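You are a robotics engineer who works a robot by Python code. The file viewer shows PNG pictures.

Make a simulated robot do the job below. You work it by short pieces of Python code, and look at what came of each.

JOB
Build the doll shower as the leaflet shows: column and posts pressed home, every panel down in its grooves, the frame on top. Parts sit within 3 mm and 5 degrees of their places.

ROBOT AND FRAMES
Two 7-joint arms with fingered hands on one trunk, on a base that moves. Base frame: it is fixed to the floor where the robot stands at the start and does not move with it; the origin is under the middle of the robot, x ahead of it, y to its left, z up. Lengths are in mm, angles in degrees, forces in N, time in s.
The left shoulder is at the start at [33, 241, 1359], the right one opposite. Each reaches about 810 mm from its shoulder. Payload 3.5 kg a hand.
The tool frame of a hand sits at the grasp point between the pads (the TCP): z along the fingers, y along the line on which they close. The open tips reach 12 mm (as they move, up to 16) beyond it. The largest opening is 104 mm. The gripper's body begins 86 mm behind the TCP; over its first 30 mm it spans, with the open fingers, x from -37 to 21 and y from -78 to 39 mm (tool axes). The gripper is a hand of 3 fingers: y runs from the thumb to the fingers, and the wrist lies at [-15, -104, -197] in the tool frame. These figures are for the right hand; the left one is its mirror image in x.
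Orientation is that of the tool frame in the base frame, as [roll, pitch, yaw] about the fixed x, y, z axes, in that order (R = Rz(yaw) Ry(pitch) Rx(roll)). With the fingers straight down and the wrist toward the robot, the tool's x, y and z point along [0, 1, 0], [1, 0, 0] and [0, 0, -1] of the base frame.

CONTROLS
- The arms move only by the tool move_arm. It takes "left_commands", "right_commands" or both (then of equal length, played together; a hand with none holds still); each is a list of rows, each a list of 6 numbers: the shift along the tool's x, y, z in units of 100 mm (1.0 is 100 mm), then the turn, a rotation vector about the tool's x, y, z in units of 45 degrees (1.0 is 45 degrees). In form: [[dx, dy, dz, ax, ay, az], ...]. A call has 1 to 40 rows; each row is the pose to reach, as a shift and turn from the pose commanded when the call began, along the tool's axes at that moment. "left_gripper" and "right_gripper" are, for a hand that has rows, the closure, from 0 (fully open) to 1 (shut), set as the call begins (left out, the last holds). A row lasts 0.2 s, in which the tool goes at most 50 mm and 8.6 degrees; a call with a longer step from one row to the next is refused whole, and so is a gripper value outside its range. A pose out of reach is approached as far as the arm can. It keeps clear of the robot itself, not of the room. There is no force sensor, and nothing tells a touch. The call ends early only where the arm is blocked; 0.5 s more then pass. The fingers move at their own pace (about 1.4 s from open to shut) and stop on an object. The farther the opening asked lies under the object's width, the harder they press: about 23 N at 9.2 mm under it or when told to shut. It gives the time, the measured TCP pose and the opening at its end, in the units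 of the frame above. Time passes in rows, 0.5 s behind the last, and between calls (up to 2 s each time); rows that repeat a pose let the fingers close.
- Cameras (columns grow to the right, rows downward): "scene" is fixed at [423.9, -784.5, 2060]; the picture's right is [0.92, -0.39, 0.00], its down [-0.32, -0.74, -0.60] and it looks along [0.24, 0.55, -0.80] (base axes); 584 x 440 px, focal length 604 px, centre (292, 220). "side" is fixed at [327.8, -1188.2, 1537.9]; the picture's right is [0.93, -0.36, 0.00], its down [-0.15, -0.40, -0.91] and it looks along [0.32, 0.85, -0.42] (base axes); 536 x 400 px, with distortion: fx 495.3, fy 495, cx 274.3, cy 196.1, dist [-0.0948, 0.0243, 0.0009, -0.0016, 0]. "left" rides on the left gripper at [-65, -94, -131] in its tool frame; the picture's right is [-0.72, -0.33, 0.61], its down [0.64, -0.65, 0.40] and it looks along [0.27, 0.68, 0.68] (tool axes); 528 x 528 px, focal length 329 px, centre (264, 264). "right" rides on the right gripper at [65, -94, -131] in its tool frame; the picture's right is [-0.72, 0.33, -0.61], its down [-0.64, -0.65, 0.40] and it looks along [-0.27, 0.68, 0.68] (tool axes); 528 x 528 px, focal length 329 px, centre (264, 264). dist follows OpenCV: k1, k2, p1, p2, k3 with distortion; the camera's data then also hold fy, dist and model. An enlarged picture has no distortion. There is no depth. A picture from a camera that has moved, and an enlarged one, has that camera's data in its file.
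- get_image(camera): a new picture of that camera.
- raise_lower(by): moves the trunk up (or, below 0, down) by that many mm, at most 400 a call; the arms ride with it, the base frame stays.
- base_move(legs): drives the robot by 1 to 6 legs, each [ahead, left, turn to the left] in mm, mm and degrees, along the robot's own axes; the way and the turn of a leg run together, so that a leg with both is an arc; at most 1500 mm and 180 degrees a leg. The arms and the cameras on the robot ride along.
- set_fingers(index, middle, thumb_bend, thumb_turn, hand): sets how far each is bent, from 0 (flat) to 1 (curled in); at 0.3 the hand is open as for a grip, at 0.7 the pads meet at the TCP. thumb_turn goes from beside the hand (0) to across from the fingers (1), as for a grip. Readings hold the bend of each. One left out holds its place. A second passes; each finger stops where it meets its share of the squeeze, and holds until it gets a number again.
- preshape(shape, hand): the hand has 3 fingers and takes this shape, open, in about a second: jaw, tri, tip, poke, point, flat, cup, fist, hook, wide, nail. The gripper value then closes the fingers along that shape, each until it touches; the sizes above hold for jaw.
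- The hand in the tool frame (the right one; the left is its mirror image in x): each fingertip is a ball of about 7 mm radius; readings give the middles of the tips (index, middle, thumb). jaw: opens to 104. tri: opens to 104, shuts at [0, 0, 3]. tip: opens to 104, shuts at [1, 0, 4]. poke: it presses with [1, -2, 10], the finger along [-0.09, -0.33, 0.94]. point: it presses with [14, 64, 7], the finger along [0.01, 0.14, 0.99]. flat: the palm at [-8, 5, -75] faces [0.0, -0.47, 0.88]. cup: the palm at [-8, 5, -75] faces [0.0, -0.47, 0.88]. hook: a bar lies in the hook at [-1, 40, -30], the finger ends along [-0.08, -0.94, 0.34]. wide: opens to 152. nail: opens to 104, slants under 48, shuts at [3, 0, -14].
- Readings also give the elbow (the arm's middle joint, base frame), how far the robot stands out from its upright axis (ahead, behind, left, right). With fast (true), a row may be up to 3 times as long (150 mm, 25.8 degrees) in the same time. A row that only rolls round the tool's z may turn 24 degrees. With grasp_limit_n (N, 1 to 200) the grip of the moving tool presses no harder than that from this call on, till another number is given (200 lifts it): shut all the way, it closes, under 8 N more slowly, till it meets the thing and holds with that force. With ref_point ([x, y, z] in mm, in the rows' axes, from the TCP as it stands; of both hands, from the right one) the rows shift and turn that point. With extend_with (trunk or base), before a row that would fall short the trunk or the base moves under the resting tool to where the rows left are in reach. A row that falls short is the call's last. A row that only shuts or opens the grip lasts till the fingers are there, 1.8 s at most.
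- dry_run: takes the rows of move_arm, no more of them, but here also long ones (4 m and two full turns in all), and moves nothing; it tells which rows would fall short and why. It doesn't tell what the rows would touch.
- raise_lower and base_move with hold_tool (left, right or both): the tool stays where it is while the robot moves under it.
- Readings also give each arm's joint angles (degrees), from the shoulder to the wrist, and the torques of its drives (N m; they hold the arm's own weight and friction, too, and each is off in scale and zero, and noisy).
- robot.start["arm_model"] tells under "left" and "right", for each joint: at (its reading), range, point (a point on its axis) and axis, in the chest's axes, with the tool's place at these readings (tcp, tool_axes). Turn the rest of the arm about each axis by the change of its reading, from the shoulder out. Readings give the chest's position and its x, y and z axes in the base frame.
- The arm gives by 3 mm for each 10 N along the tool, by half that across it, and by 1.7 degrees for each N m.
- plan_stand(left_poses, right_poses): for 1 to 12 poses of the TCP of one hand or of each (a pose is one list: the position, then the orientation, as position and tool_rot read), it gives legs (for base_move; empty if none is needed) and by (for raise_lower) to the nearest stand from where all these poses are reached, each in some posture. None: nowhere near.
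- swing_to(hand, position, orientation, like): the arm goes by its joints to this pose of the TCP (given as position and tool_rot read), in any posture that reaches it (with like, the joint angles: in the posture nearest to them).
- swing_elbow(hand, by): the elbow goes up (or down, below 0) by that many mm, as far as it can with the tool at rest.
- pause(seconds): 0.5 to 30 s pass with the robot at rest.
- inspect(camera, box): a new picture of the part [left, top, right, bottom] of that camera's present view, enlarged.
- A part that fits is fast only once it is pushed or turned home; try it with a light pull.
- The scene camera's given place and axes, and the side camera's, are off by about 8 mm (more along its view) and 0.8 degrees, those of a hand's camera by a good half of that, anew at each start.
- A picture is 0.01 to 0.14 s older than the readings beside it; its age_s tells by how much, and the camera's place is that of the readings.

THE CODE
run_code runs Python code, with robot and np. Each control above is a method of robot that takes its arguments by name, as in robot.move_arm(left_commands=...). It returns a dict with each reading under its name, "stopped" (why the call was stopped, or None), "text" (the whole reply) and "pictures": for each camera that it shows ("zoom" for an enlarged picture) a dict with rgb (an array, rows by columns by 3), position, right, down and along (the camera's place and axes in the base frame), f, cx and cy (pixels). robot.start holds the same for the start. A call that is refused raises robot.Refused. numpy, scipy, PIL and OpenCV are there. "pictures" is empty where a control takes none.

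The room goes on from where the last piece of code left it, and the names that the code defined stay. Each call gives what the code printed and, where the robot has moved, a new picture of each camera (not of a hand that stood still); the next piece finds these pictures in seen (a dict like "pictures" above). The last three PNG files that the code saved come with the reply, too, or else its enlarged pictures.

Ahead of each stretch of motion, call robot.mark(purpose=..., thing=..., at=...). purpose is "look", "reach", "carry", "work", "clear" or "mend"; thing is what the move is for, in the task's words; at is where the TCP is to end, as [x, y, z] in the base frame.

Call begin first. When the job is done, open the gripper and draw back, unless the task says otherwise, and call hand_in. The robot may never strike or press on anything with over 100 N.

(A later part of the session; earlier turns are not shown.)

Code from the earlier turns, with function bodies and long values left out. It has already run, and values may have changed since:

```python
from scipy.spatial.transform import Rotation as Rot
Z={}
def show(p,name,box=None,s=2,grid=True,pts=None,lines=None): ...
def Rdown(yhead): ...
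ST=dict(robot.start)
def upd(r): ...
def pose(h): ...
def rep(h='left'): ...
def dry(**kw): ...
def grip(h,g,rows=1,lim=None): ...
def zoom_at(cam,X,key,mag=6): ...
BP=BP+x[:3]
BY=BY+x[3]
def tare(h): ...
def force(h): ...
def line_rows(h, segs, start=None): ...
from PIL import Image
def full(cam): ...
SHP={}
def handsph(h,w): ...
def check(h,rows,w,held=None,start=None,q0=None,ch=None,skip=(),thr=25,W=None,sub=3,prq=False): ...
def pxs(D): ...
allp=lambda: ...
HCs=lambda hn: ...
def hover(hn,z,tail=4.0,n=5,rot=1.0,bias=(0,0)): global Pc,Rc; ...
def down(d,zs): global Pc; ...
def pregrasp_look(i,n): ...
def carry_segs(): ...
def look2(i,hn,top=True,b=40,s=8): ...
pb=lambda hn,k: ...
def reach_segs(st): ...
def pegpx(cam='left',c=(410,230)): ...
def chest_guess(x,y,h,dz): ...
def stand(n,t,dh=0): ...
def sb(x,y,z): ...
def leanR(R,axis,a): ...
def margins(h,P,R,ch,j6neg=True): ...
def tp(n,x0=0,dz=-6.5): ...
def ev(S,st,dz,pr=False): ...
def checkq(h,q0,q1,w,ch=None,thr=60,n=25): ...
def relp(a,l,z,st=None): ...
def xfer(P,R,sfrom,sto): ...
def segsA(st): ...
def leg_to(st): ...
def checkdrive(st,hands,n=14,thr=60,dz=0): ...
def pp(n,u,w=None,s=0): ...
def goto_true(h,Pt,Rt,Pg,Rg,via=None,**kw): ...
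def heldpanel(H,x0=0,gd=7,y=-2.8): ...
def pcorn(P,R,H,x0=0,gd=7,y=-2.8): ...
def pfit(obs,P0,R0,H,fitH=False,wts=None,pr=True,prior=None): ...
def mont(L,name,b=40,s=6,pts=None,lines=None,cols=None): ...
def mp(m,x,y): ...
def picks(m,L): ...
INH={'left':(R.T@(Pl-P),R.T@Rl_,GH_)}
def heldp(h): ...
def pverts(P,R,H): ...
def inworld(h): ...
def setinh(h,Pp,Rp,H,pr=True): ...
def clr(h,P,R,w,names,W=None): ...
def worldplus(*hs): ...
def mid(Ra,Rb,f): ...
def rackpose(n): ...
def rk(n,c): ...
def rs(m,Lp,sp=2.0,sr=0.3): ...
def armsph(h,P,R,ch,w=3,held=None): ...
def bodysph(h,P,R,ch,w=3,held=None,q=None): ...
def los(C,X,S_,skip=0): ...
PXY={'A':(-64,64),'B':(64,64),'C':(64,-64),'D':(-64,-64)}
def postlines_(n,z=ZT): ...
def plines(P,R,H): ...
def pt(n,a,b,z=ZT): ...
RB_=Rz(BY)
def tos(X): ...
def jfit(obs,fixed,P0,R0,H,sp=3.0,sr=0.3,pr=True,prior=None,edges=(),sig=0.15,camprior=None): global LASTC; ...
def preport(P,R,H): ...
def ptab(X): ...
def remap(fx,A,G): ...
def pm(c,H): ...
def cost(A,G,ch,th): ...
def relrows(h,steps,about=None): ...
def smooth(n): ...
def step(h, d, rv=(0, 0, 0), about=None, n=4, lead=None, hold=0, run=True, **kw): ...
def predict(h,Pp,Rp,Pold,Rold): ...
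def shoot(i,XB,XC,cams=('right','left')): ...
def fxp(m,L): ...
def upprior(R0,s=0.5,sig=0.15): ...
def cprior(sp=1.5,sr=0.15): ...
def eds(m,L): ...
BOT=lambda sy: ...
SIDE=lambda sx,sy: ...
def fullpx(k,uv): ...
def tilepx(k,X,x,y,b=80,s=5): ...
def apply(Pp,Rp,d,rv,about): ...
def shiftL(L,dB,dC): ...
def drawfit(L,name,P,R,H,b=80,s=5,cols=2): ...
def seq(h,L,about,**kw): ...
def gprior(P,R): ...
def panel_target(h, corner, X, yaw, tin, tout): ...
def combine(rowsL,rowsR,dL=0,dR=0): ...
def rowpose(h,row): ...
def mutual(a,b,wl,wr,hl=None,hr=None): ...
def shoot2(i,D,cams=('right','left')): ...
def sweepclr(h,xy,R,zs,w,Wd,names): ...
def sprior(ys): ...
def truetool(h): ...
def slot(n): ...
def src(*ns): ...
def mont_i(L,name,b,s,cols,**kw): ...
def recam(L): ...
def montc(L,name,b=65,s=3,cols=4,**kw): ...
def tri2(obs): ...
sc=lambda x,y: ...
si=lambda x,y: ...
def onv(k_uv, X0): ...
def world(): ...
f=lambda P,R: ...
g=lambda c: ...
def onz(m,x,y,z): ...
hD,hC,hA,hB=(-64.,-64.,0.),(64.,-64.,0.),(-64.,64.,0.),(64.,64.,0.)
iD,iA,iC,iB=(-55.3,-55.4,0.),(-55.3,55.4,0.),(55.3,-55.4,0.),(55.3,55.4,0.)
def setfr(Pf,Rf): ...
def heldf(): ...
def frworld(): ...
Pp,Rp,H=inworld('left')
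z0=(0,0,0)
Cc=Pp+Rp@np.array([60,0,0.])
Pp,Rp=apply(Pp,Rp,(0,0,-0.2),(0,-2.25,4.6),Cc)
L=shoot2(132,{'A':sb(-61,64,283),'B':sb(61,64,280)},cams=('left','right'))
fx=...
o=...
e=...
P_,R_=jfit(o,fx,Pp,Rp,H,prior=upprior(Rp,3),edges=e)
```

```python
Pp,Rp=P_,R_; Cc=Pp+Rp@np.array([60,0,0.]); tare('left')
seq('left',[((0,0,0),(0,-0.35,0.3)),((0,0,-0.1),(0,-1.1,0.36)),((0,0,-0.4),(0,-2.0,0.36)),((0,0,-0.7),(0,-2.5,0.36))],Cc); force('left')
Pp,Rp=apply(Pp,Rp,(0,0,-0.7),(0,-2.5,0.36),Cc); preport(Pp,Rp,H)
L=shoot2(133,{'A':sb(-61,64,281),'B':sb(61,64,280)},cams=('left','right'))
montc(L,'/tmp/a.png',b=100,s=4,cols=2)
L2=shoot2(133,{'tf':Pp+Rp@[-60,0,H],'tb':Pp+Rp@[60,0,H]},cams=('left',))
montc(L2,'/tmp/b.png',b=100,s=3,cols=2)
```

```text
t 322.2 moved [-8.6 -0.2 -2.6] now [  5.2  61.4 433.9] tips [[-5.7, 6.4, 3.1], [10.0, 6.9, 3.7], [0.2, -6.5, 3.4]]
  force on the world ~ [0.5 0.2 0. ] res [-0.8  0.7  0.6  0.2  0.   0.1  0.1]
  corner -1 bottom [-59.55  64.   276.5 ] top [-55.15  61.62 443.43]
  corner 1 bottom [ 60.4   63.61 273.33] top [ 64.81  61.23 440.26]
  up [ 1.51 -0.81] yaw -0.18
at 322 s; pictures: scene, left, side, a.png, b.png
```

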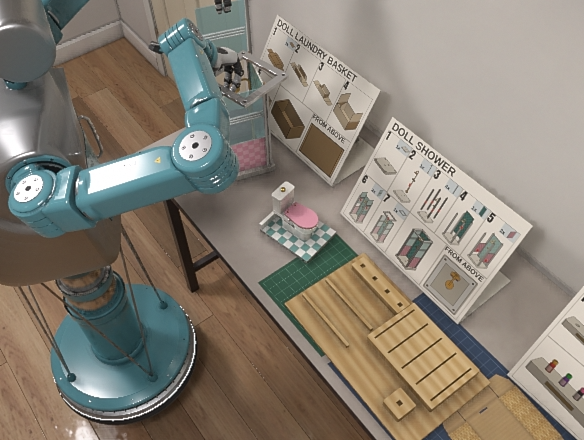

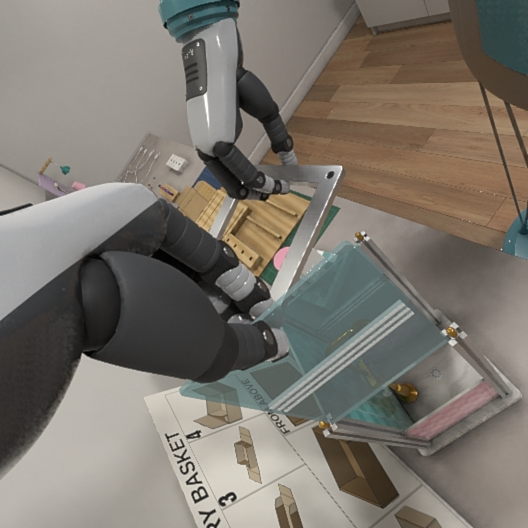

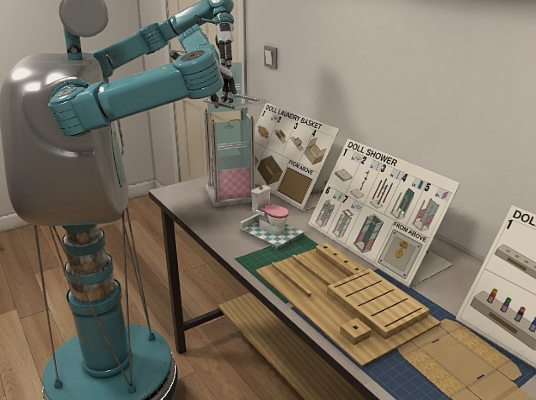

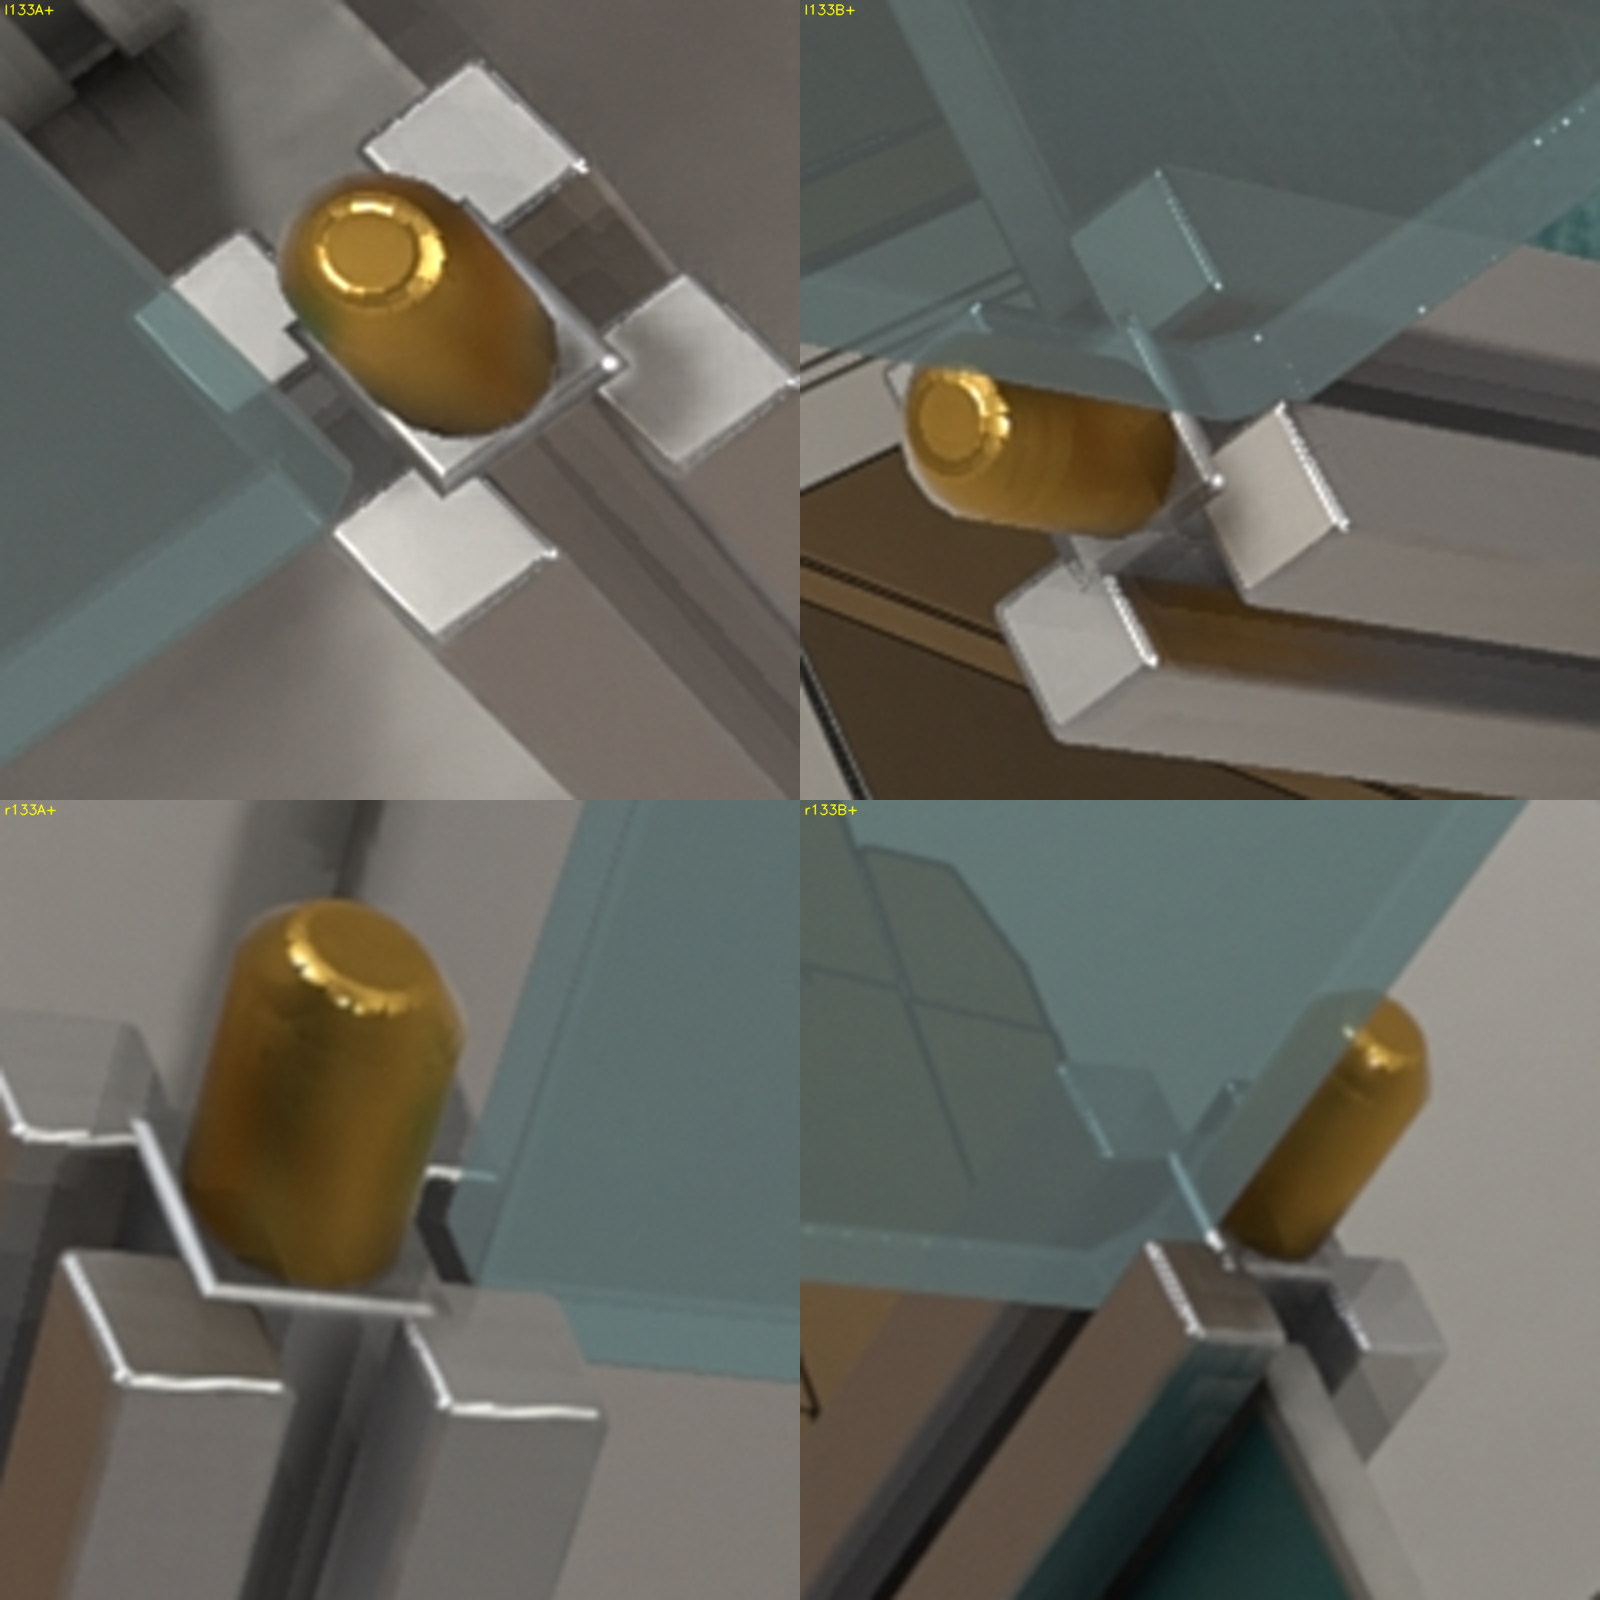

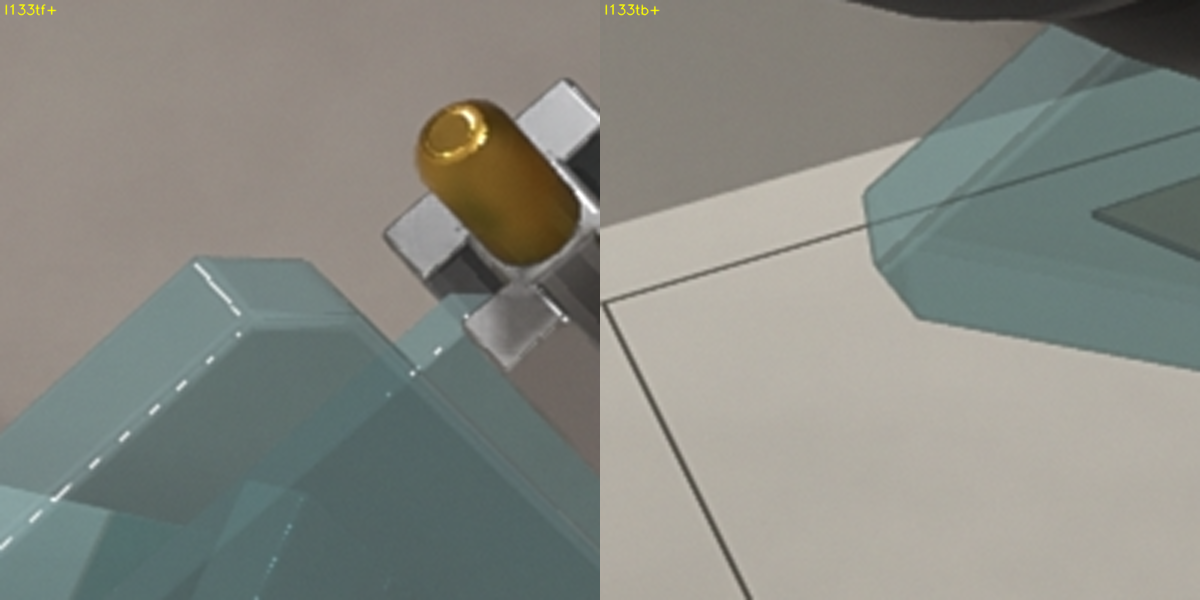

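```python
fx=fxp('a',[('A',-7,-7,475,57),('A',-2,-7,356,149),('A',-7,-2,590,166),('A',-7,2,686,272),('A',-2,7,680,473),('A',2,7,561,555),('A',7,7,438,643),('A',7,2,329,533),('A',7,-7,130,318),('A',7,-2,228,417),('A',2,-7,243,227),
('B',-7,-7,1160,168),('B',-7,-2,1225,288),('B',-7,2,1283,400),('B',-7,7,1351,527),('B',-2,7,1248,598),('B',2,7,1161,664),('B',7,7,1058,735),('B',7,2,994,612),('B',-2,-7,1070,240),('B',7,-7,883,374),
('A',-7,2,16,1136),('A',-7,-2,61,1250),('A',-7,-7,117,1385),('A',-2,-7,286,1394),('A',2,-7,443,1411),('A',7,-7,605,1418),('A',7,2,503,1181),
('B',-7,7,1058,1062),('B',-7,2,1107,1158),('B',-7,-2,1145,1239),('B',-7,-7,1196,1338),('B',2,-7,1363,1349),('B',7,-7,1447,1351)])
o=picks('a',[((-1,1,'b','s'),354,470),((1,1,'b','s'),1228,421),((-1,1,'b','s'),444,1222)])+picks('b',[((-1,-1,'t','e'),197,255),((-1,-1,'t','s'),304,259),((-1,1,'t','e'),245,315),((-1,1,'t','s'),356,317),((1,-1,'t','e'),863,195),((1,1,'t','e'),876,267),((1,1,'t','s'),918,319)])
e=eds('a',[(SIDE(1,1),810,343),(SIDE(1,1),1160,410),(BOT(1),1590,192),(BOT(1),1320,382),(BOT(1),10,765),(BOT(1),300,544),(SIDE(-1,1),10,128),(SIDE(-1,1),578,812),(BOT(-1),790,1382),(BOT(-1),610,1365),(BOT(-1),810,1282),(BOT(-1),1080,1310),(SIDE(1,-1),1520,810),(SIDE(1,-1),1250,1185)])
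P_,R_=jfit(o,fx,Pp,Rp,H,edges=e); preport(P_,R_,H)
Pt,Rt=truetool('left'); print('true tcp',np.round(tos(Pt),1),'axes',np.round(np.degrees(RB_.T@Rt),1))
pn=Pt+Rt@np.array([0,0,3.3]); print('pinch',np.round(tos(pn),1),'in panel',np.round(R_.T@(pn-P_),1))
rows=relrows('left',[(RB_@np.array([-4,3,-z]),np.zeros(3)) for z in np.linspace(20,166,8)]); check('left',rows,12,None,thr=30)
a,b=combine(rows,[[0.]*6]); mutual(a,b,12,12,None,heldf())
```

```text
panel res [[0.2, -0.0], [-0.1, 0.2], [-0.2, 0.4], [0.1, 0.4], [-0.1, -0.2], [0.1, 0.3], [-0.2, -0.3], [0.4, -0.0], [0.4, 0.0], [-0.6, -0.1]]
fixed rms 0.11 [] edges [ 0.14  0.09 -0.15 -0.02 -0.32 -0.05 -0.01  0.08  0.22  0.24  0.07  0.11 -0.24 -0.08]
 cam left [-0.25  2.51 -1.56 -0.03  0.27 -0.26]
 cam right [-1.12  1.24 -2.97  0.11 -0.15  0.08]
  corner -1 bottom [-59.26  63.76 276.84] top [-56.85  61.64 443.81]
  corner 1 bottom [ 60.72  63.51 275.1 ] top [ 63.14  61.38 442.07]
  up [ 0.83 -0.73] yaw -0.12
true tcp [  3.7  63.5 432.2] axes [[ 57.3  -2.    0.1]
 [ -2.  -57.2  -1.3]
 [  0.1   1.3 -57.3]]
pinch [  3.8  63.4 428.9] in panel [  0.8   1.7 152.9]
check 8 rows: all clear | q end [ 93.  49. -80.  81. 120. -78. -63.] err 0.0
gap between arms [74, 61, 48, 36, 26, 26, 29, 31]
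at 322 s; pictures: none, as the robot has not moved
```

```python
tare('left'); P,R=pose('left'); pin=P+R@np.array([0,0,3.3])
S2=[((-2.4*f,2.1*f,dz),(0,0,0.8*f)) for dz,f in [(-2,0.15),(-5,0.5),(-9,0.85),(-15,1),(-24,1),(-37,1),(-50,1)]]
seq('left',S2,pin); F=force('left')
Z['l134']=full('left')
if np.linalg.norm(F)<3.5 and not ST['stopped']:
    tare('left')
    seq('left',[((-0.1,0,-7),z0),((-0.2,0,-21),z0),((-0.3,0,-38),z0),((-0.3,0,-55),z0),((-0.3,0,-72),z0),((-0.3,0,-88),z0),((-0.3,0,-100),z0),((-0.3,0,-108),z0),((-0.3,0,-111),z0)],pin); F=force('left')
zoom_at('left',sb(-45,66,111),'l135f'); zoom_at('left',sb(45,66,111),'l135g'); zoom_at('right',sb(-35,62,111),'r135f')
Image.fromarray(np.hstack([show(Z[k],None,s=1,grid=False) for k in('l135f','l135g','r135f')])).save('/tmp/a.png')
```

```text
t 324.2 moved [ -2.5   2.8 -51.2] now [  2.7  64.2 382.7] tips [[-5.4, 7.6, 3.9], [10.0, 6.9, 3.7], [0.2, -6.5, 3.4]]
  force on the world ~ [ 0.3  0.4 -0. ] res [-0.2 -0.4  0.3 -0.2 -0.  -0.1 -0.1]
t 326.6 moved [   0.8   -2.3 -109.9] now [  3.6  62.  272.8] tips [[-5.4, 7.6, 3.9], [10.0, 6.9, 3.7], [0.2, -6.5, 3.4]]
  force on the world ~ [1.  1.  0.8] res [-0.5  0.8  0.5  0.6 -0.1  0.1  0. ]
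at 327 s; pictures: scene, left, side, a.png
```

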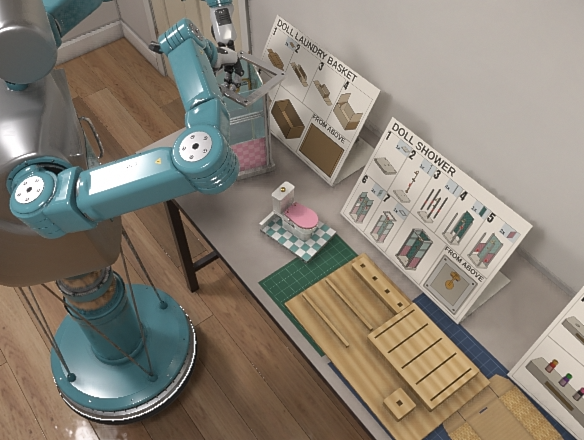

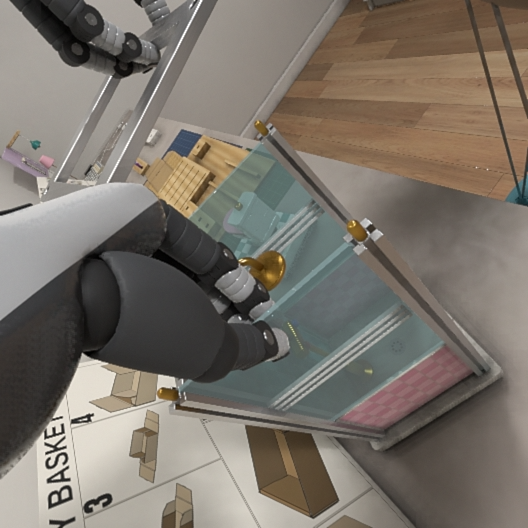

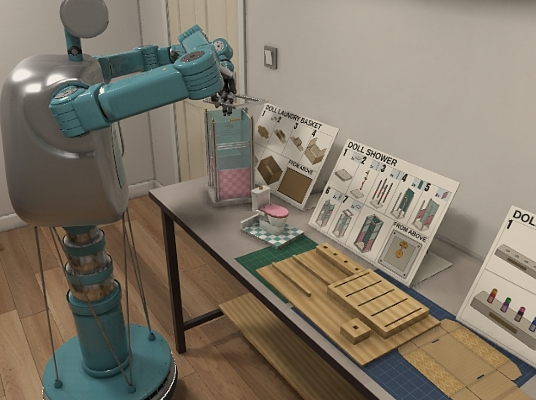

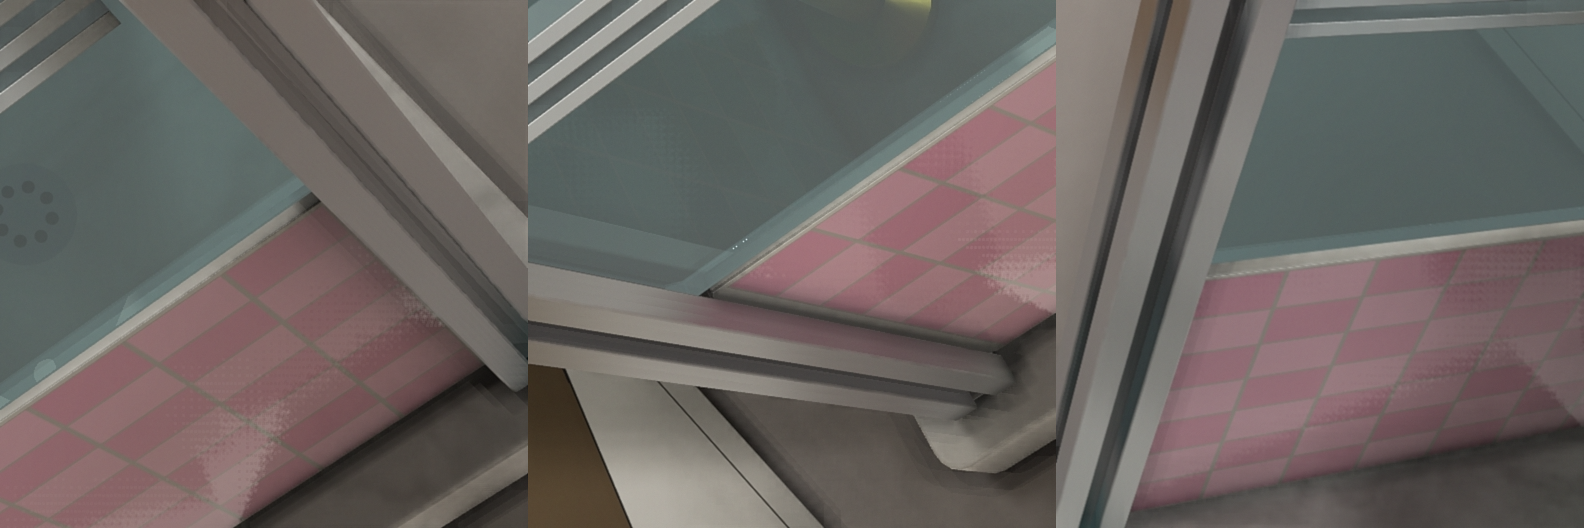

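```python
tare('left')
robot.mark(purpose='work',thing='second glass side panel',at=[float(v) for v in np.round(sb(0,64,266))])
seq('left',[((0,0,-2.7),z0),((0,0,-5.3),z0),((0,0,-7.0),z0)],pin); F=force('left')
zoom_at('left',sb(-45,66,111),'l136f'); zoom_at('left',sb(45,66,111),'l136g'); zoom_at('right',sb(-35,62,111),'r136f')
Image.fromarray(np.hstack([show(Z[k],None,s=1,grid=False) for k in('l136f','l136g','r136f')])).save('/tmp/a.png')
Pf,Rf=frworld(); L=shoot2(136,{'D':Pf+Rf@hD,'A':Pf+Rf@hA,'C':Pf+Rf@hC},cams=('right',))
mont(L,'/tmp/b.png',b=250,s=1,cols=3,pts=[Pf+Rf@np.array(q) for q in(hD,hA,hC,iD,iA)])
```

```text
t 327.3 moved [-0.1  0.9 -5.4] now [  3.5  62.9 267.4] tips [[-5.4, 7.6, 3.9], [10.0, 6.9, 3.7], [0.2, -6.5, 3.4]]
  force on the world ~ [-0.2 -0.2 -5.5] res [-0.1  0.6  0.1  0.4 -0.   0.1 -0. ]
at 327 s; pictures: scene, left, side, a.png, b.png
```

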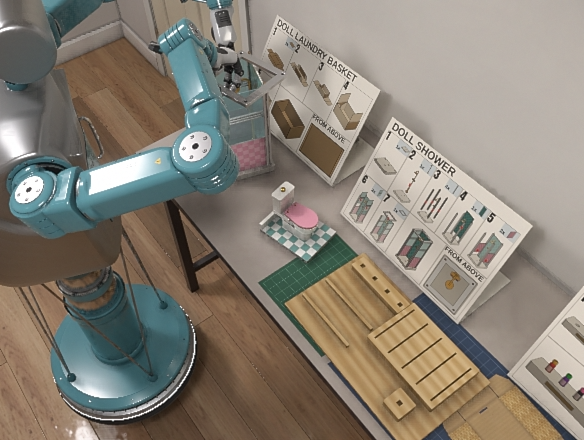

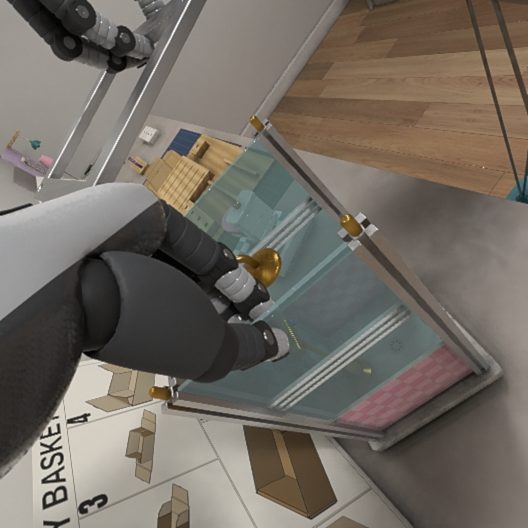

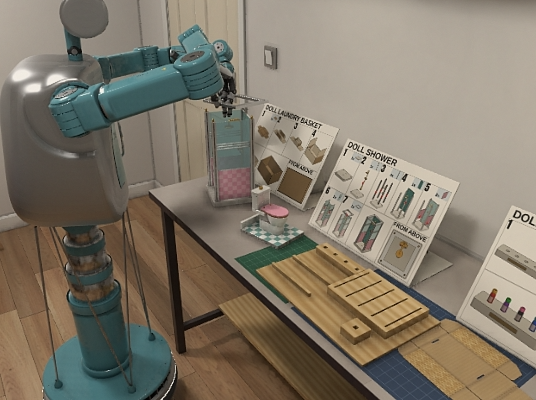

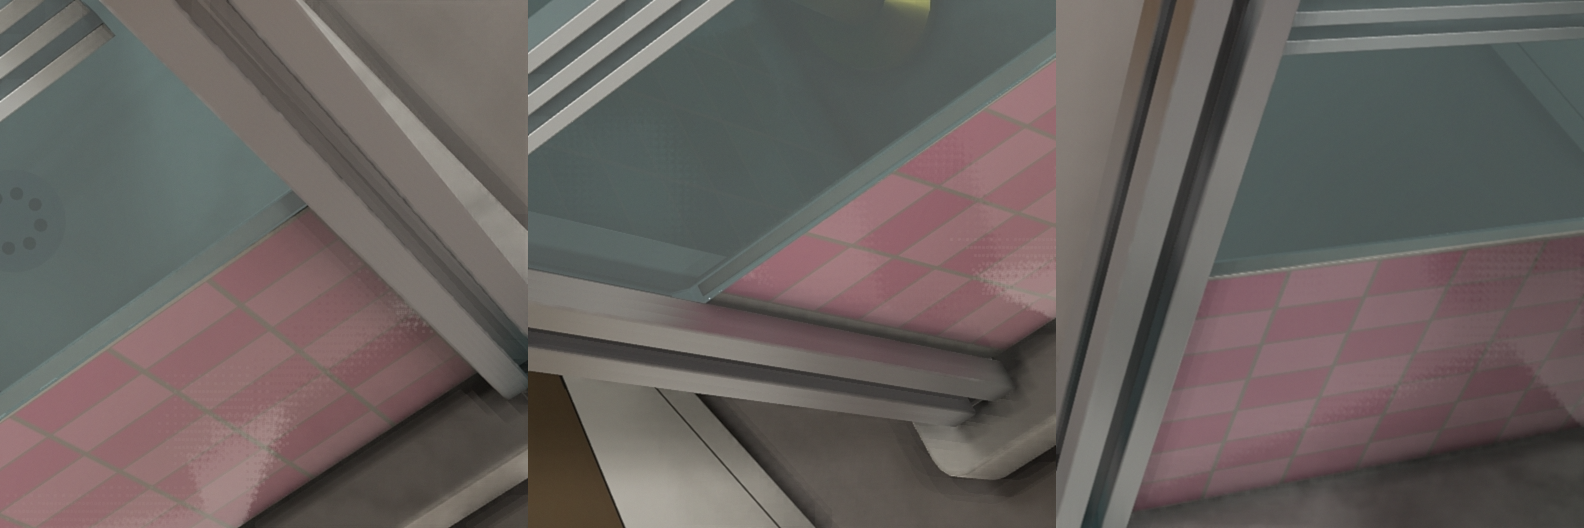

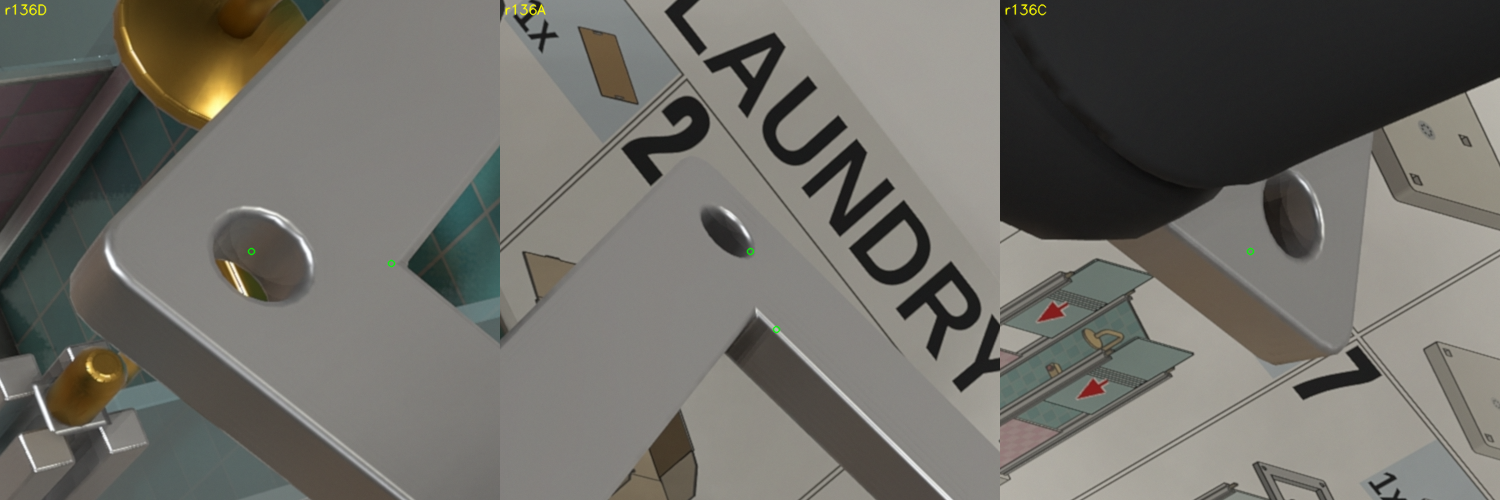

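```python
SHP['glassL']=((0,64,109.2+83.5),0,167)
o=picks('b',[(hD,262,256),(iD,398,265),(hA,727,231),(iA,757,309),(hC,1294,214)])
Pf,Rf,_=pfit(o,*frworld(),0); setfr(Pf,Rf)
hsL,_=handsph('left',12); camL=np.array([[-0.72,-0.33,0.61],[0.64,-0.65,0.40],[0.27,0.68,0.68]]).T
TT={n+str(z):sb(*PXY[n],z) for n in 'ABCD' for z in (278,310)}; res=[]; Wd=world()
for x in range(-140,1,20):
  for y in range(110,211,20):
    for z in (230,260,290,320):
      for yw in range(-100,-19,10):
        P,R=sb(x,y,z),Rdown(BY+yw); C=P+R@np.array([-65,-94,-131.]); Sw=np.c_[P+hsL[:,:3]@R.T,hsL[:,3]]
        q=(Sw[:,:3]-BP)@RB_; d=np.maximum(np.abs(q[:,:2])-74,0); 
        if (np.linalg.norm(d,axis=1)-Sw[:,3]).min()<35: continue
        cam=R@camL; uv=np.array([264+329*(cam.T@(X-C))[:2]/(cam.T@(X-C))[2] for X in TT.values()])
        if uv.min()<25 or uv.max()>500: continue
        m=min(los(C,X,Sw,45) for X in TT.values())
        res.append((m,round(np.linalg.norm(sb(0,0,290)-C)),x,y,z,yw,np.round(tos(C)).tolist()))
res.sort(key=lambda r:-min(r[0],14)*8+r[1]*0.5); [print(r) for r in res[:12]]
```

```text
res [[-0.16, 0.09], [0.18, -0.09], [0.04, 0.04], [-0.04, -0.04], [-0.01, -0.0]] H 0.0
frame in tool [-2.5 64.4 -0.9] rot [-2.97 -1.03 -0.69]
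(13, 315, -140, 130, 320, -20, [-251.0, 101.0, 451.0])
(11, 302, -100, 150, 320, -30, [-214.0, 141.0, 451.0])
(8, 317, -120, 150, 320, -30, [-234.0, 141.0, 451.0])
(5, 286, -60, 150, 320, -40, [-174.0, 161.0, 451.0])
(8, 348, -120, 190, 320, -40, [-234.0, 201.0, 451.0])
(7, 333, 0, 210, 320, -70, [-93.0, 276.0, 451.0])
(6, 332, -140, 150, 320, -30, [-254.0, 141.0, 451.0])
(5, 323, -100, 170, 320, -40, [-214.0, 181.0, 451.0])
(5, 361, -140, 190, 320, -40, [-254.0, 201.0, 451.0])
(4, 358, -100, 210, 320, -50, [-210.0, 240.0, 451.0])
(0, 299, -80, 150, 320, -40, [-194.0, 161.0, 451.0])
(2, 333, -80, 190, 320, -50, [-190.0, 220.0, 451.0])
at 327 s; pictures: none, as the robot has not moved
```

```python
res=[]
for x in range(-160,1,20):
  for y in range(90,191,20):
    for z in (320,335,350,370):
      for yw in range(-90,1,10):
        P,R=sb(x,y,z),Rdown(BY+yw); C=P+R@np.array([-65,-94,-131.]); Sw=np.c_[P+hsL[:,:3]@R.T,hsL[:,3]]
        q=(Sw[:,:3]-BP)@RB_; d=np.maximum(np.abs(q[:,:2])-74,0); 
        if (np.linalg.norm(d,axis=1)-Sw[:,3]).min()<38: continue
        cam=R@camL; uv=np.array([264+329*(cam.T@(X-C))[:2]/(cam.T@(X-C))[2] for X in TT.values()])
        if uv.min()<25 or uv.max()>500: continue
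        m=min(los(C,X,Sw,45) for X in TT.values())
        res.append((m,round(np.linalg.norm(sb(0,0,290)-C)),x,y,z,yw,np.round(tos(C)).tolist()))
res.sort(key=lambda r:-min(r[0],16)*8+r[1]*0.5); [print(r) for r in res[:14]]
```

```text
(23, 273, -40, 150, 335, -30, [-154.0, 141.0, 466.0])
(24, 283, -40, 150, 350, -30, [-154.0, 141.0, 481.0])
(19, 285, -60, 150, 335, -30, [-174.0, 141.0, 466.0])
(29, 286, -80, 150, 335, -20, [-191.0, 121.0, 466.0])
(19, 294, -60, 150, 350, -30, [-174.0, 141.0, 481.0])
(26, 295, -20, 170, 350, -40, [-134.0, 181.0, 481.0])
(29, 296, -80, 150, 350, -20, [-191.0, 121.0, 481.0])
(21, 298, 0, 170, 350, -50, [-110.0, 200.0, 481.0])
(26, 300, -100, 150, 335, -20, [-211.0, 121.0, 466.0])
(21, 302, -160, 90, 320, 0, [-254.0, 25.0, 451.0])
(28, 304, -60, 170, 350, -30, [-174.0, 161.0, 481.0])
(20, 305, -40, 170, 350, -40, [-154.0, 181.0, 481.0])
(16, 306, -80, 150, 350, -30, [-194.0, 141.0, 481.0])
(21, 308, -60, 150, 370, -30, [-174.0, 141.0, 501.0])
at 327 s; pictures: none, as the robot has not moved
```

```python
PwL,RwL=sb(-50,152,338),Rdown(BY-30)
def frame_target(Xc,Rf_):
    o_,Ri=INH['frame']; R=Rf_@Ri.T; return Xc-R@o_,R
Ptr,_=truetool('right'); offR=Ptr-pose('right')[0]; print('true-read',np.round(RB_.T@offR,1))
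PhF=sb(0,0,304+8.2); PtR,RtR=frame_target(PhF,RB_); print(np.round(tos(PtR),1)); PtR=PtR-offR
def plan():
    PL0,RL0=pose('left'); PR0,RR0=pose('right')
    rowsL=line_rows('left',[([(PL0+RB_@np.array([0,0,26.]),RL0)],dict(v=15)),([(PL0+RB_@np.array([-3,35,55.]),mid(RL0,RwL,0.1)),(PwL,RwL)],dict(v=30,blend=15))])
    rowsR=line_rows('right',[([(PtR+RB_@np.array([-4,-8,22.]),mid(RR0,RtR,0.92)),(PtR,RtR)],dict(v=14,w=4.5,blend=10))])
    return rowsL,rowsR
rowsL,rowsR=plan(); print(len(rowsL),len(rowsR))
check('left',rowsL,12,None,thr=25,prq=True); check('right',rowsR,12,heldf(),thr=25,prq=True)
a,b=combine(rowsL,rowsR,0,6); mutual(a,b,12,12,None,heldf()); dry(left=a,right=b)
```

```text
true-read [-0.9  1.6 -2.7]
[ -1.8 -64.3 308. ]
15 17
    3 [ 753.  442. 1090.] [ 96.  49. -81.  80. 122. -80. -61.] el [ 530.  679. 1241.] err 0.0
    6 [ 750.  476. 1121.] [100.  54. -80.  82. 122. -81. -55.] el [ 510.  699. 1253.] err 0.0
    9 [ 733.  500. 1129.] [102.  65. -82.  96. 114. -71. -33.] el [ 466.  734. 1257.] err 0.0
    12 [ 715.  522. 1135.] [106.  73. -84. 108. 103. -67.  -7.] el [ 427.  756. 1259.] err 0.0
    15 [ 705.  535. 1138.] [108.  77. -84. 114.  95. -68.   9.] el [ 408.  763. 1259.] err 0.0
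check 15 rows: glassL/finger 2@1, glassL/thumb 8@1 | q end [108.  77. -84. 114.  95. -68.   9.] err 0.0
    3 [ 693.  255. 1155.] [110.  20. -84. 105.  78. -71.  50.] el [ 558.  -91. 1310.] err 0.0
    6 [ 705.  269. 1149.] [107.  19. -82.  98.  83. -66.  32.] el [ 563.  -86. 1293.] err 0.0
    9 [ 716.  283. 1143.] [103.  17. -80.  90.  90. -64.  12.] el [ 570.  -72. 1277.] err 0.0
    12 [ 728.  297. 1137.] [100.  12. -77.  80.  98. -65.  -9.] el [ 577.  -49. 1261.] err 0.0
    15 [ 738.  311. 1121.] [ 97.   7. -75.  68. 103. -69. -27.] el [ 581.  -21. 1246.] err 0.0
    17 [ 740.  314. 1111.] [ 95.   5. -75.  66. 104. -69. -31.] el [ 581.  -14. 1240.] err 0.0
check 17 rows: pegB/held 14@17, pegD/held 14@17, pegA/held 14@17, pegC/held 15@17, glassR/finger 25@17 | q end [ 95.   5. -75.  66. 104. -69. -31.] err 0.0
gap between arms [26, 24, 23, 26, 37, 53, 61, 64, 65, 66, 69, 72, 73, 72, 69, 65, 62, 61, 61, 60, 61, 62, 62]
dry: every row is in reach
left fingertips at the last pose, as now bent (base frame): [[708.0, 527.0, 1132.0], [717.0, 539.0, 1132.0], [700.0, 538.0, 1133.0]]
right fingertips at the last pose, as now bent (base frame): [[736.0, 328.0, 1108.0], [753.0, 328.0, 1107.0], [741.0, 301.0, 1107.0]]
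at 327 s; pictures: scene, side
```

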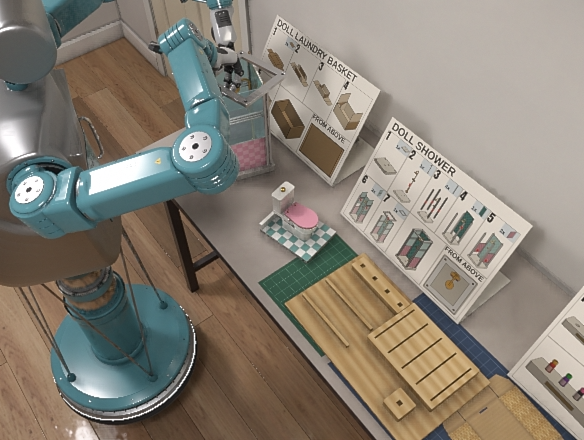

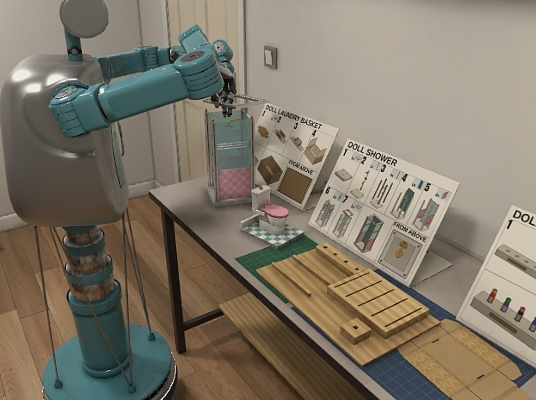

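```python
robot.mark(purpose='clear',thing='second glass side panel',at=[float(v) for v in np.round(PwL)])
grip('left',0.88); print(ST['left_gripper_width']); assert ST['left_gripper_width']>8
rowsL,rowsR=plan(); a,b=combine(rowsL,rowsR,0,5)
robot.mark(purpose='carry',thing='top frame (left hand draws back from the glass panel)',at=[float(v) for v in np.round(PtR)])
upd(robot.move_arm(left_commands=a,right_commands=b)); rep('left'); rep('right')
def shootF(i,z=296):
    L=[]
    for c,ns in(('right','DCA'),('left','ABCD')):
        for n in ns:
            k='%s%d%s'%(c[0],i,n); X=sb(*PXY[n],z); zoom_at(c,X,k,5); L.append((k,X))
    return L
L=shootF(137); montc(L,'/tmp/a.png',b=260,s=1,cols=3)
```

```text
10.6
t 333.4 left [705.0, 534.9, 1138.7] [179.8, -0.3, 56.4] w 11.2 
  q [106.3, 76.6, -81.6, 114.8, 94.4, -68.8, 8.9] tq [8.16, -1.29, 6.82, -0.72, -0.03, 0.65, 0.05] elbow [409.1, 765.9, 1255.5] 
  tips [[-5.2, 12.2, 3.9], [10.6, 13.1, 4.4], [0.6, -13.8, 3.2]] base [233.7, 241.9, -2.6] chest [270.2, 242.0, 1237.4] [0.1038, -0.0046, 0.9946]
t 333.4 right [739.9, 315.7, 1109.6] [177.3, -1.1, 177.3] w 11.7 
  q [94.7, 4.8, -73.3, 65.6, 102.6, -70.5, -30.7] tq [14.08, 0.52, 5.58, 1.4, 0.45, 0.71, -0.07] elbow [583.2, -13.0, 1238.0] 
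  tips [[3.3, 11.8, 2.9], [-10.1, 12.7, 4.0], [0.2, -15.1, 2.9]] base [233.7, 241.9, -2.6] chest [270.2, 242.0, 1237.4] [0.1038, -0.0046, 0.9946]
at 333 s; pictures: scene, right, left, side, a.png
```

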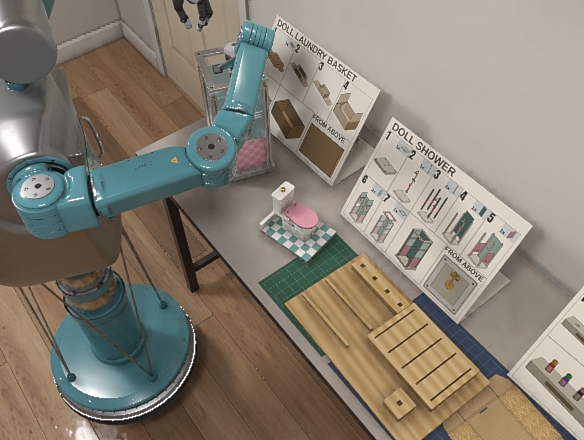

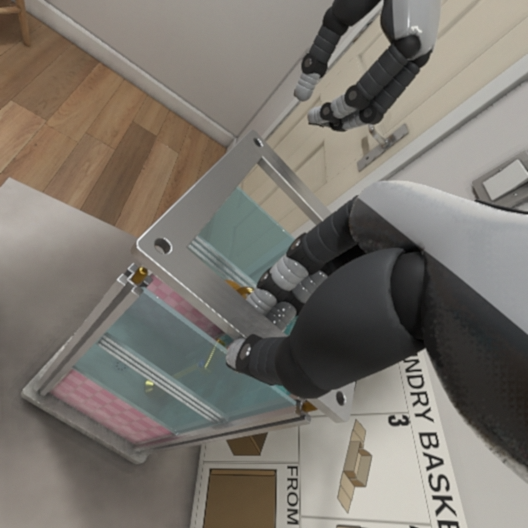

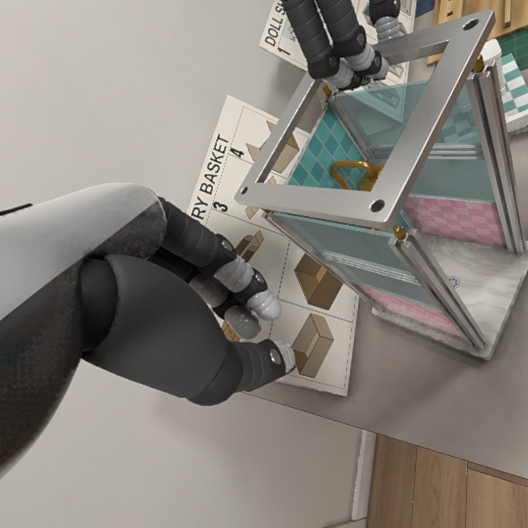

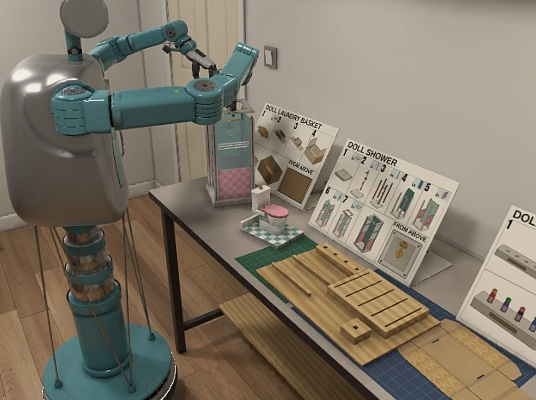

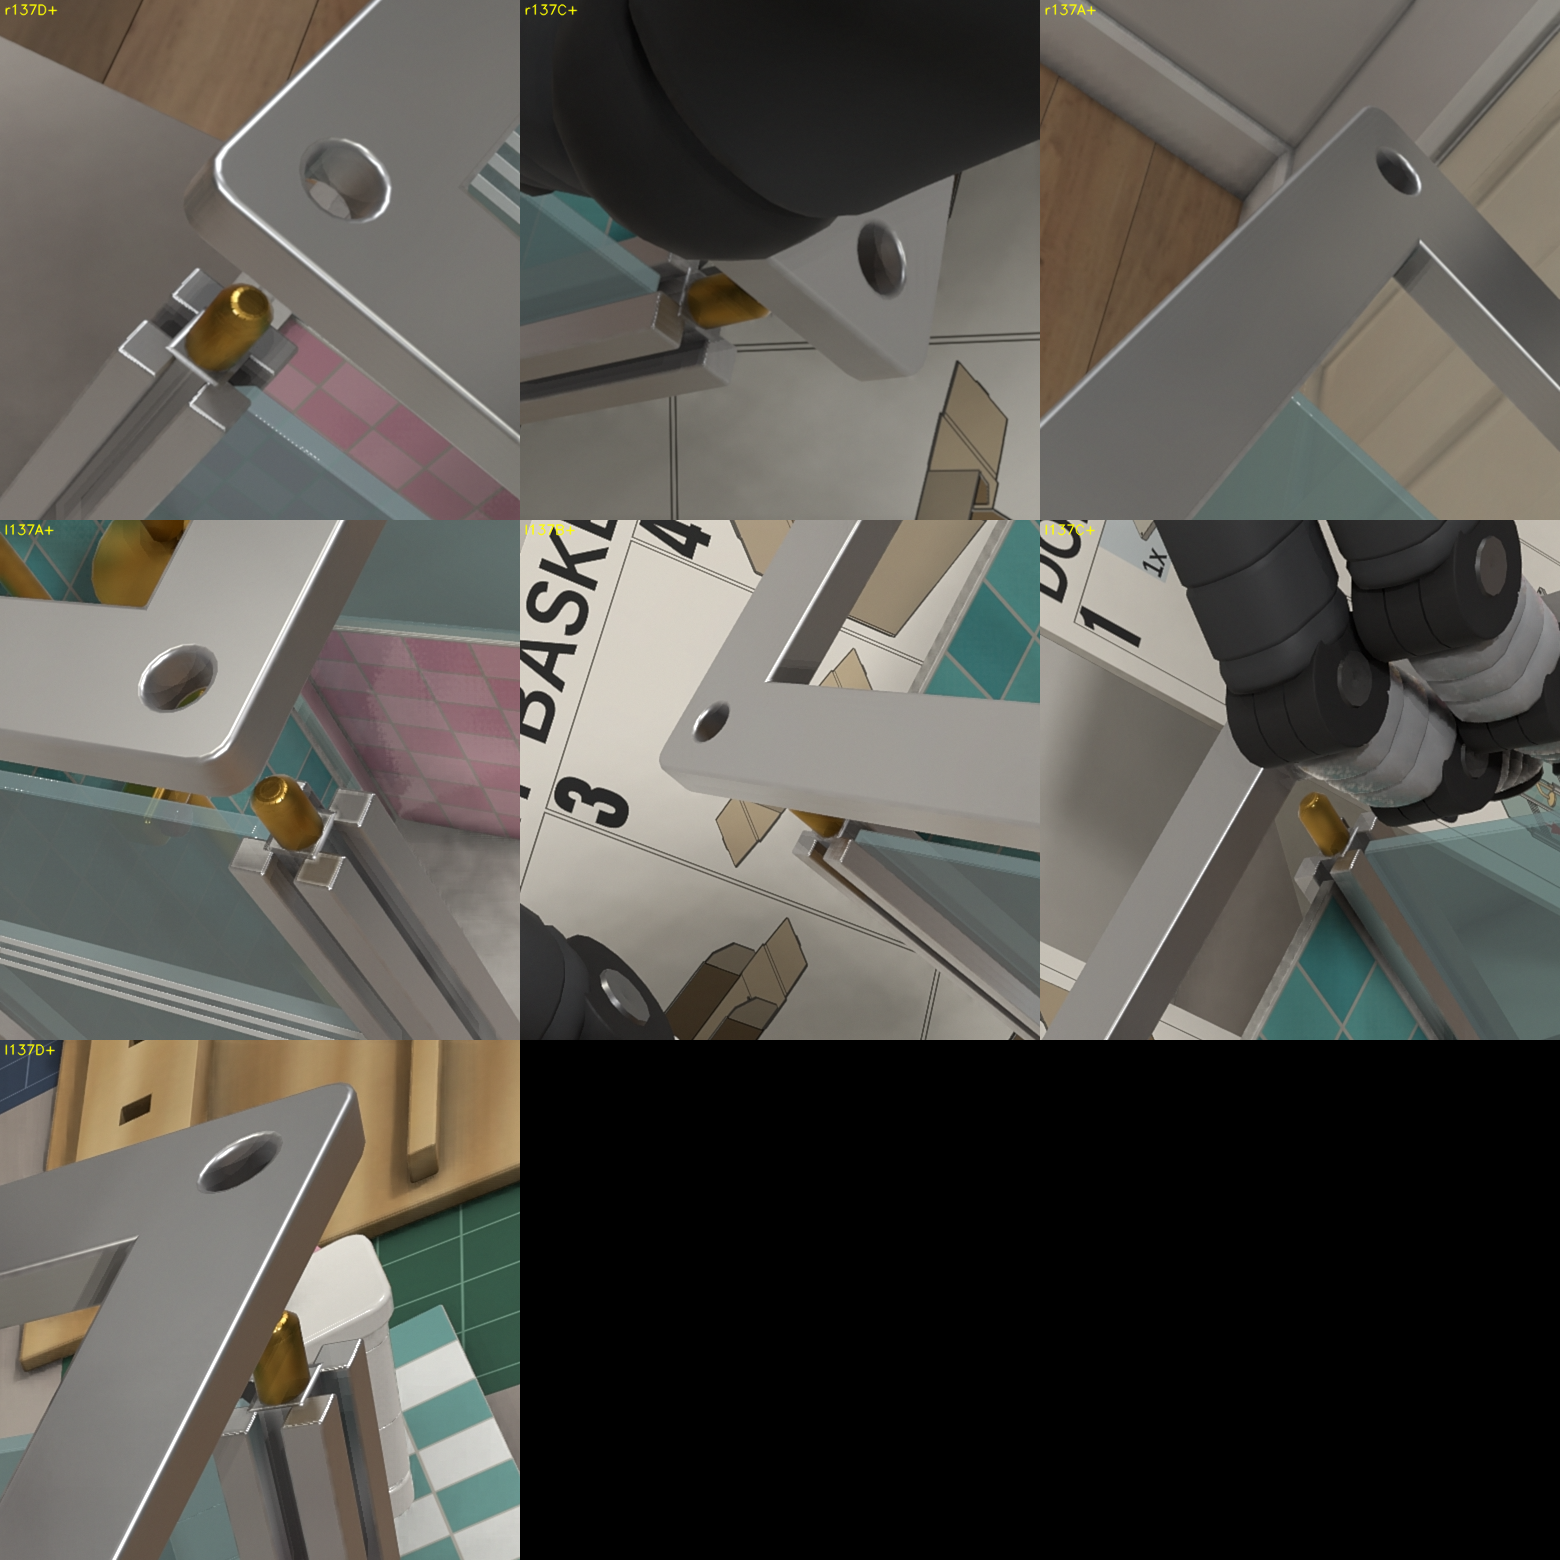

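```python
fx=fxp('a',[('D',-7,-7,118,348),('D',-7,-2,147,319),('D',-2,-7,146,375),('D',2,-7,189,404),('D',7,-7,219,429),('D',-7,2,171,294),('D',-7,7,198,267),('D',7,7,297,349),('D',7,2,272,374),
('C',-7,-7,651,321),('C',-7,-2,660,289),('C',-2,-7,673,344),('C',2,-7,702,364),('C',7,-7,727,385),('C',7,-2,738,351),
('A',-7,-7,375,794),('A',-7,-2,361,824),('A',-7,2,345,857),('A',-7,7,330,888),('A',-2,7,295,881),('A',2,7,263,874),('A',7,7,230,867),('A',-2,-7,341,789),
('B',7,7,793,851),('B',-7,7,842,864),('C',-7,7,1350,870),('C',-7,2,1359,852),('C',-7,-7,1375,815),
('D',-7,-7,362,1338),('D',-7,-2,349,1366),('D',-7,2,333,1393),('D',-7,7,319,1422),('D',-2,7,282,1427),('D',2,7,247,1432)])
iD,iA,iC,iB=(-55.4,-55.4,0.),(-55.4,55.4,0.),(55.4,-55.4,0.),(55.4,55.4,0.)
o=picks('a',[(hD,346,180),(iD,460,188),(hC,882,259),(hA,1399,171),(iA,1421,240),(hA,178,678),(iA,146,608),(hB,711,721),(iB,765,682),(hD,240,1162),(iD,137,1237)])
def frep(P,R):
    for n,h_ in zip('DCAB',(hD,hC,hA,hB)):
        X=tos(P+R@(np.array(h_)-[0,0,8.2])); print('  hole',n,'off',np.round(X[:2]-PXY[n],2),'underside z %.1f'%X[2])
    print('  centre',np.round(tos(P),2),'rot',np.round(np.degrees(Rot.from_matrix(RB_.T@R).as_rotvec()),2))
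Pf,Rf=jfit(o,fx,PhF,RB_,0); frep(Pf,Rf)
```

```text
panel res [[-0.4, -0.1], [-0.1, -0.2], [-0.1, 0.1], [-0.1, 0.1], [-0.1, -0.2], [0.1, 0.1], [-0.0, -0.1], [-0.1, 0.0], [0.1, -0.2], [-0.2, -0.1], [-0.4, 0.1]]
fixed rms 0.30 [(2, [1.0, 0.2]), (4, [0.7, 0.1]), (6, [-0.3, -0.0]), (7, [-0.1, -0.5]), (9, [-0.1, 0.7]), (11, [0.5, 0.2]), (14, [-0.4, -0.5]), (23, [-0.2, 0.4]), (24, [-0.4, -0.1]), (27, [1.0, -0.6]), (28, [-0.4, 0.0]), (29, [-0.4, 0.1]), (31, [0.4, -0.1])] edges []
 cam left [-0.28  2.58 -1.99 -0.22 -0.06 -0.44]
 cam right [-2.75  3.34 -1.48 -0.24 -0.18 -0.13]
  hole D off [-1.1   1.15] underside z 306.5
  hole C off [-1.18 -0.24] underside z 302.1
  hole A off [0.4 1.1] underside z 309.7
  hole B off [ 0.32 -0.29] underside z 305.4
  centre [ -0.12   0.22 314.13] rot [ 1.47  1.93 -0.64]
at 333 s; pictures: none, as the robot has not moved
```

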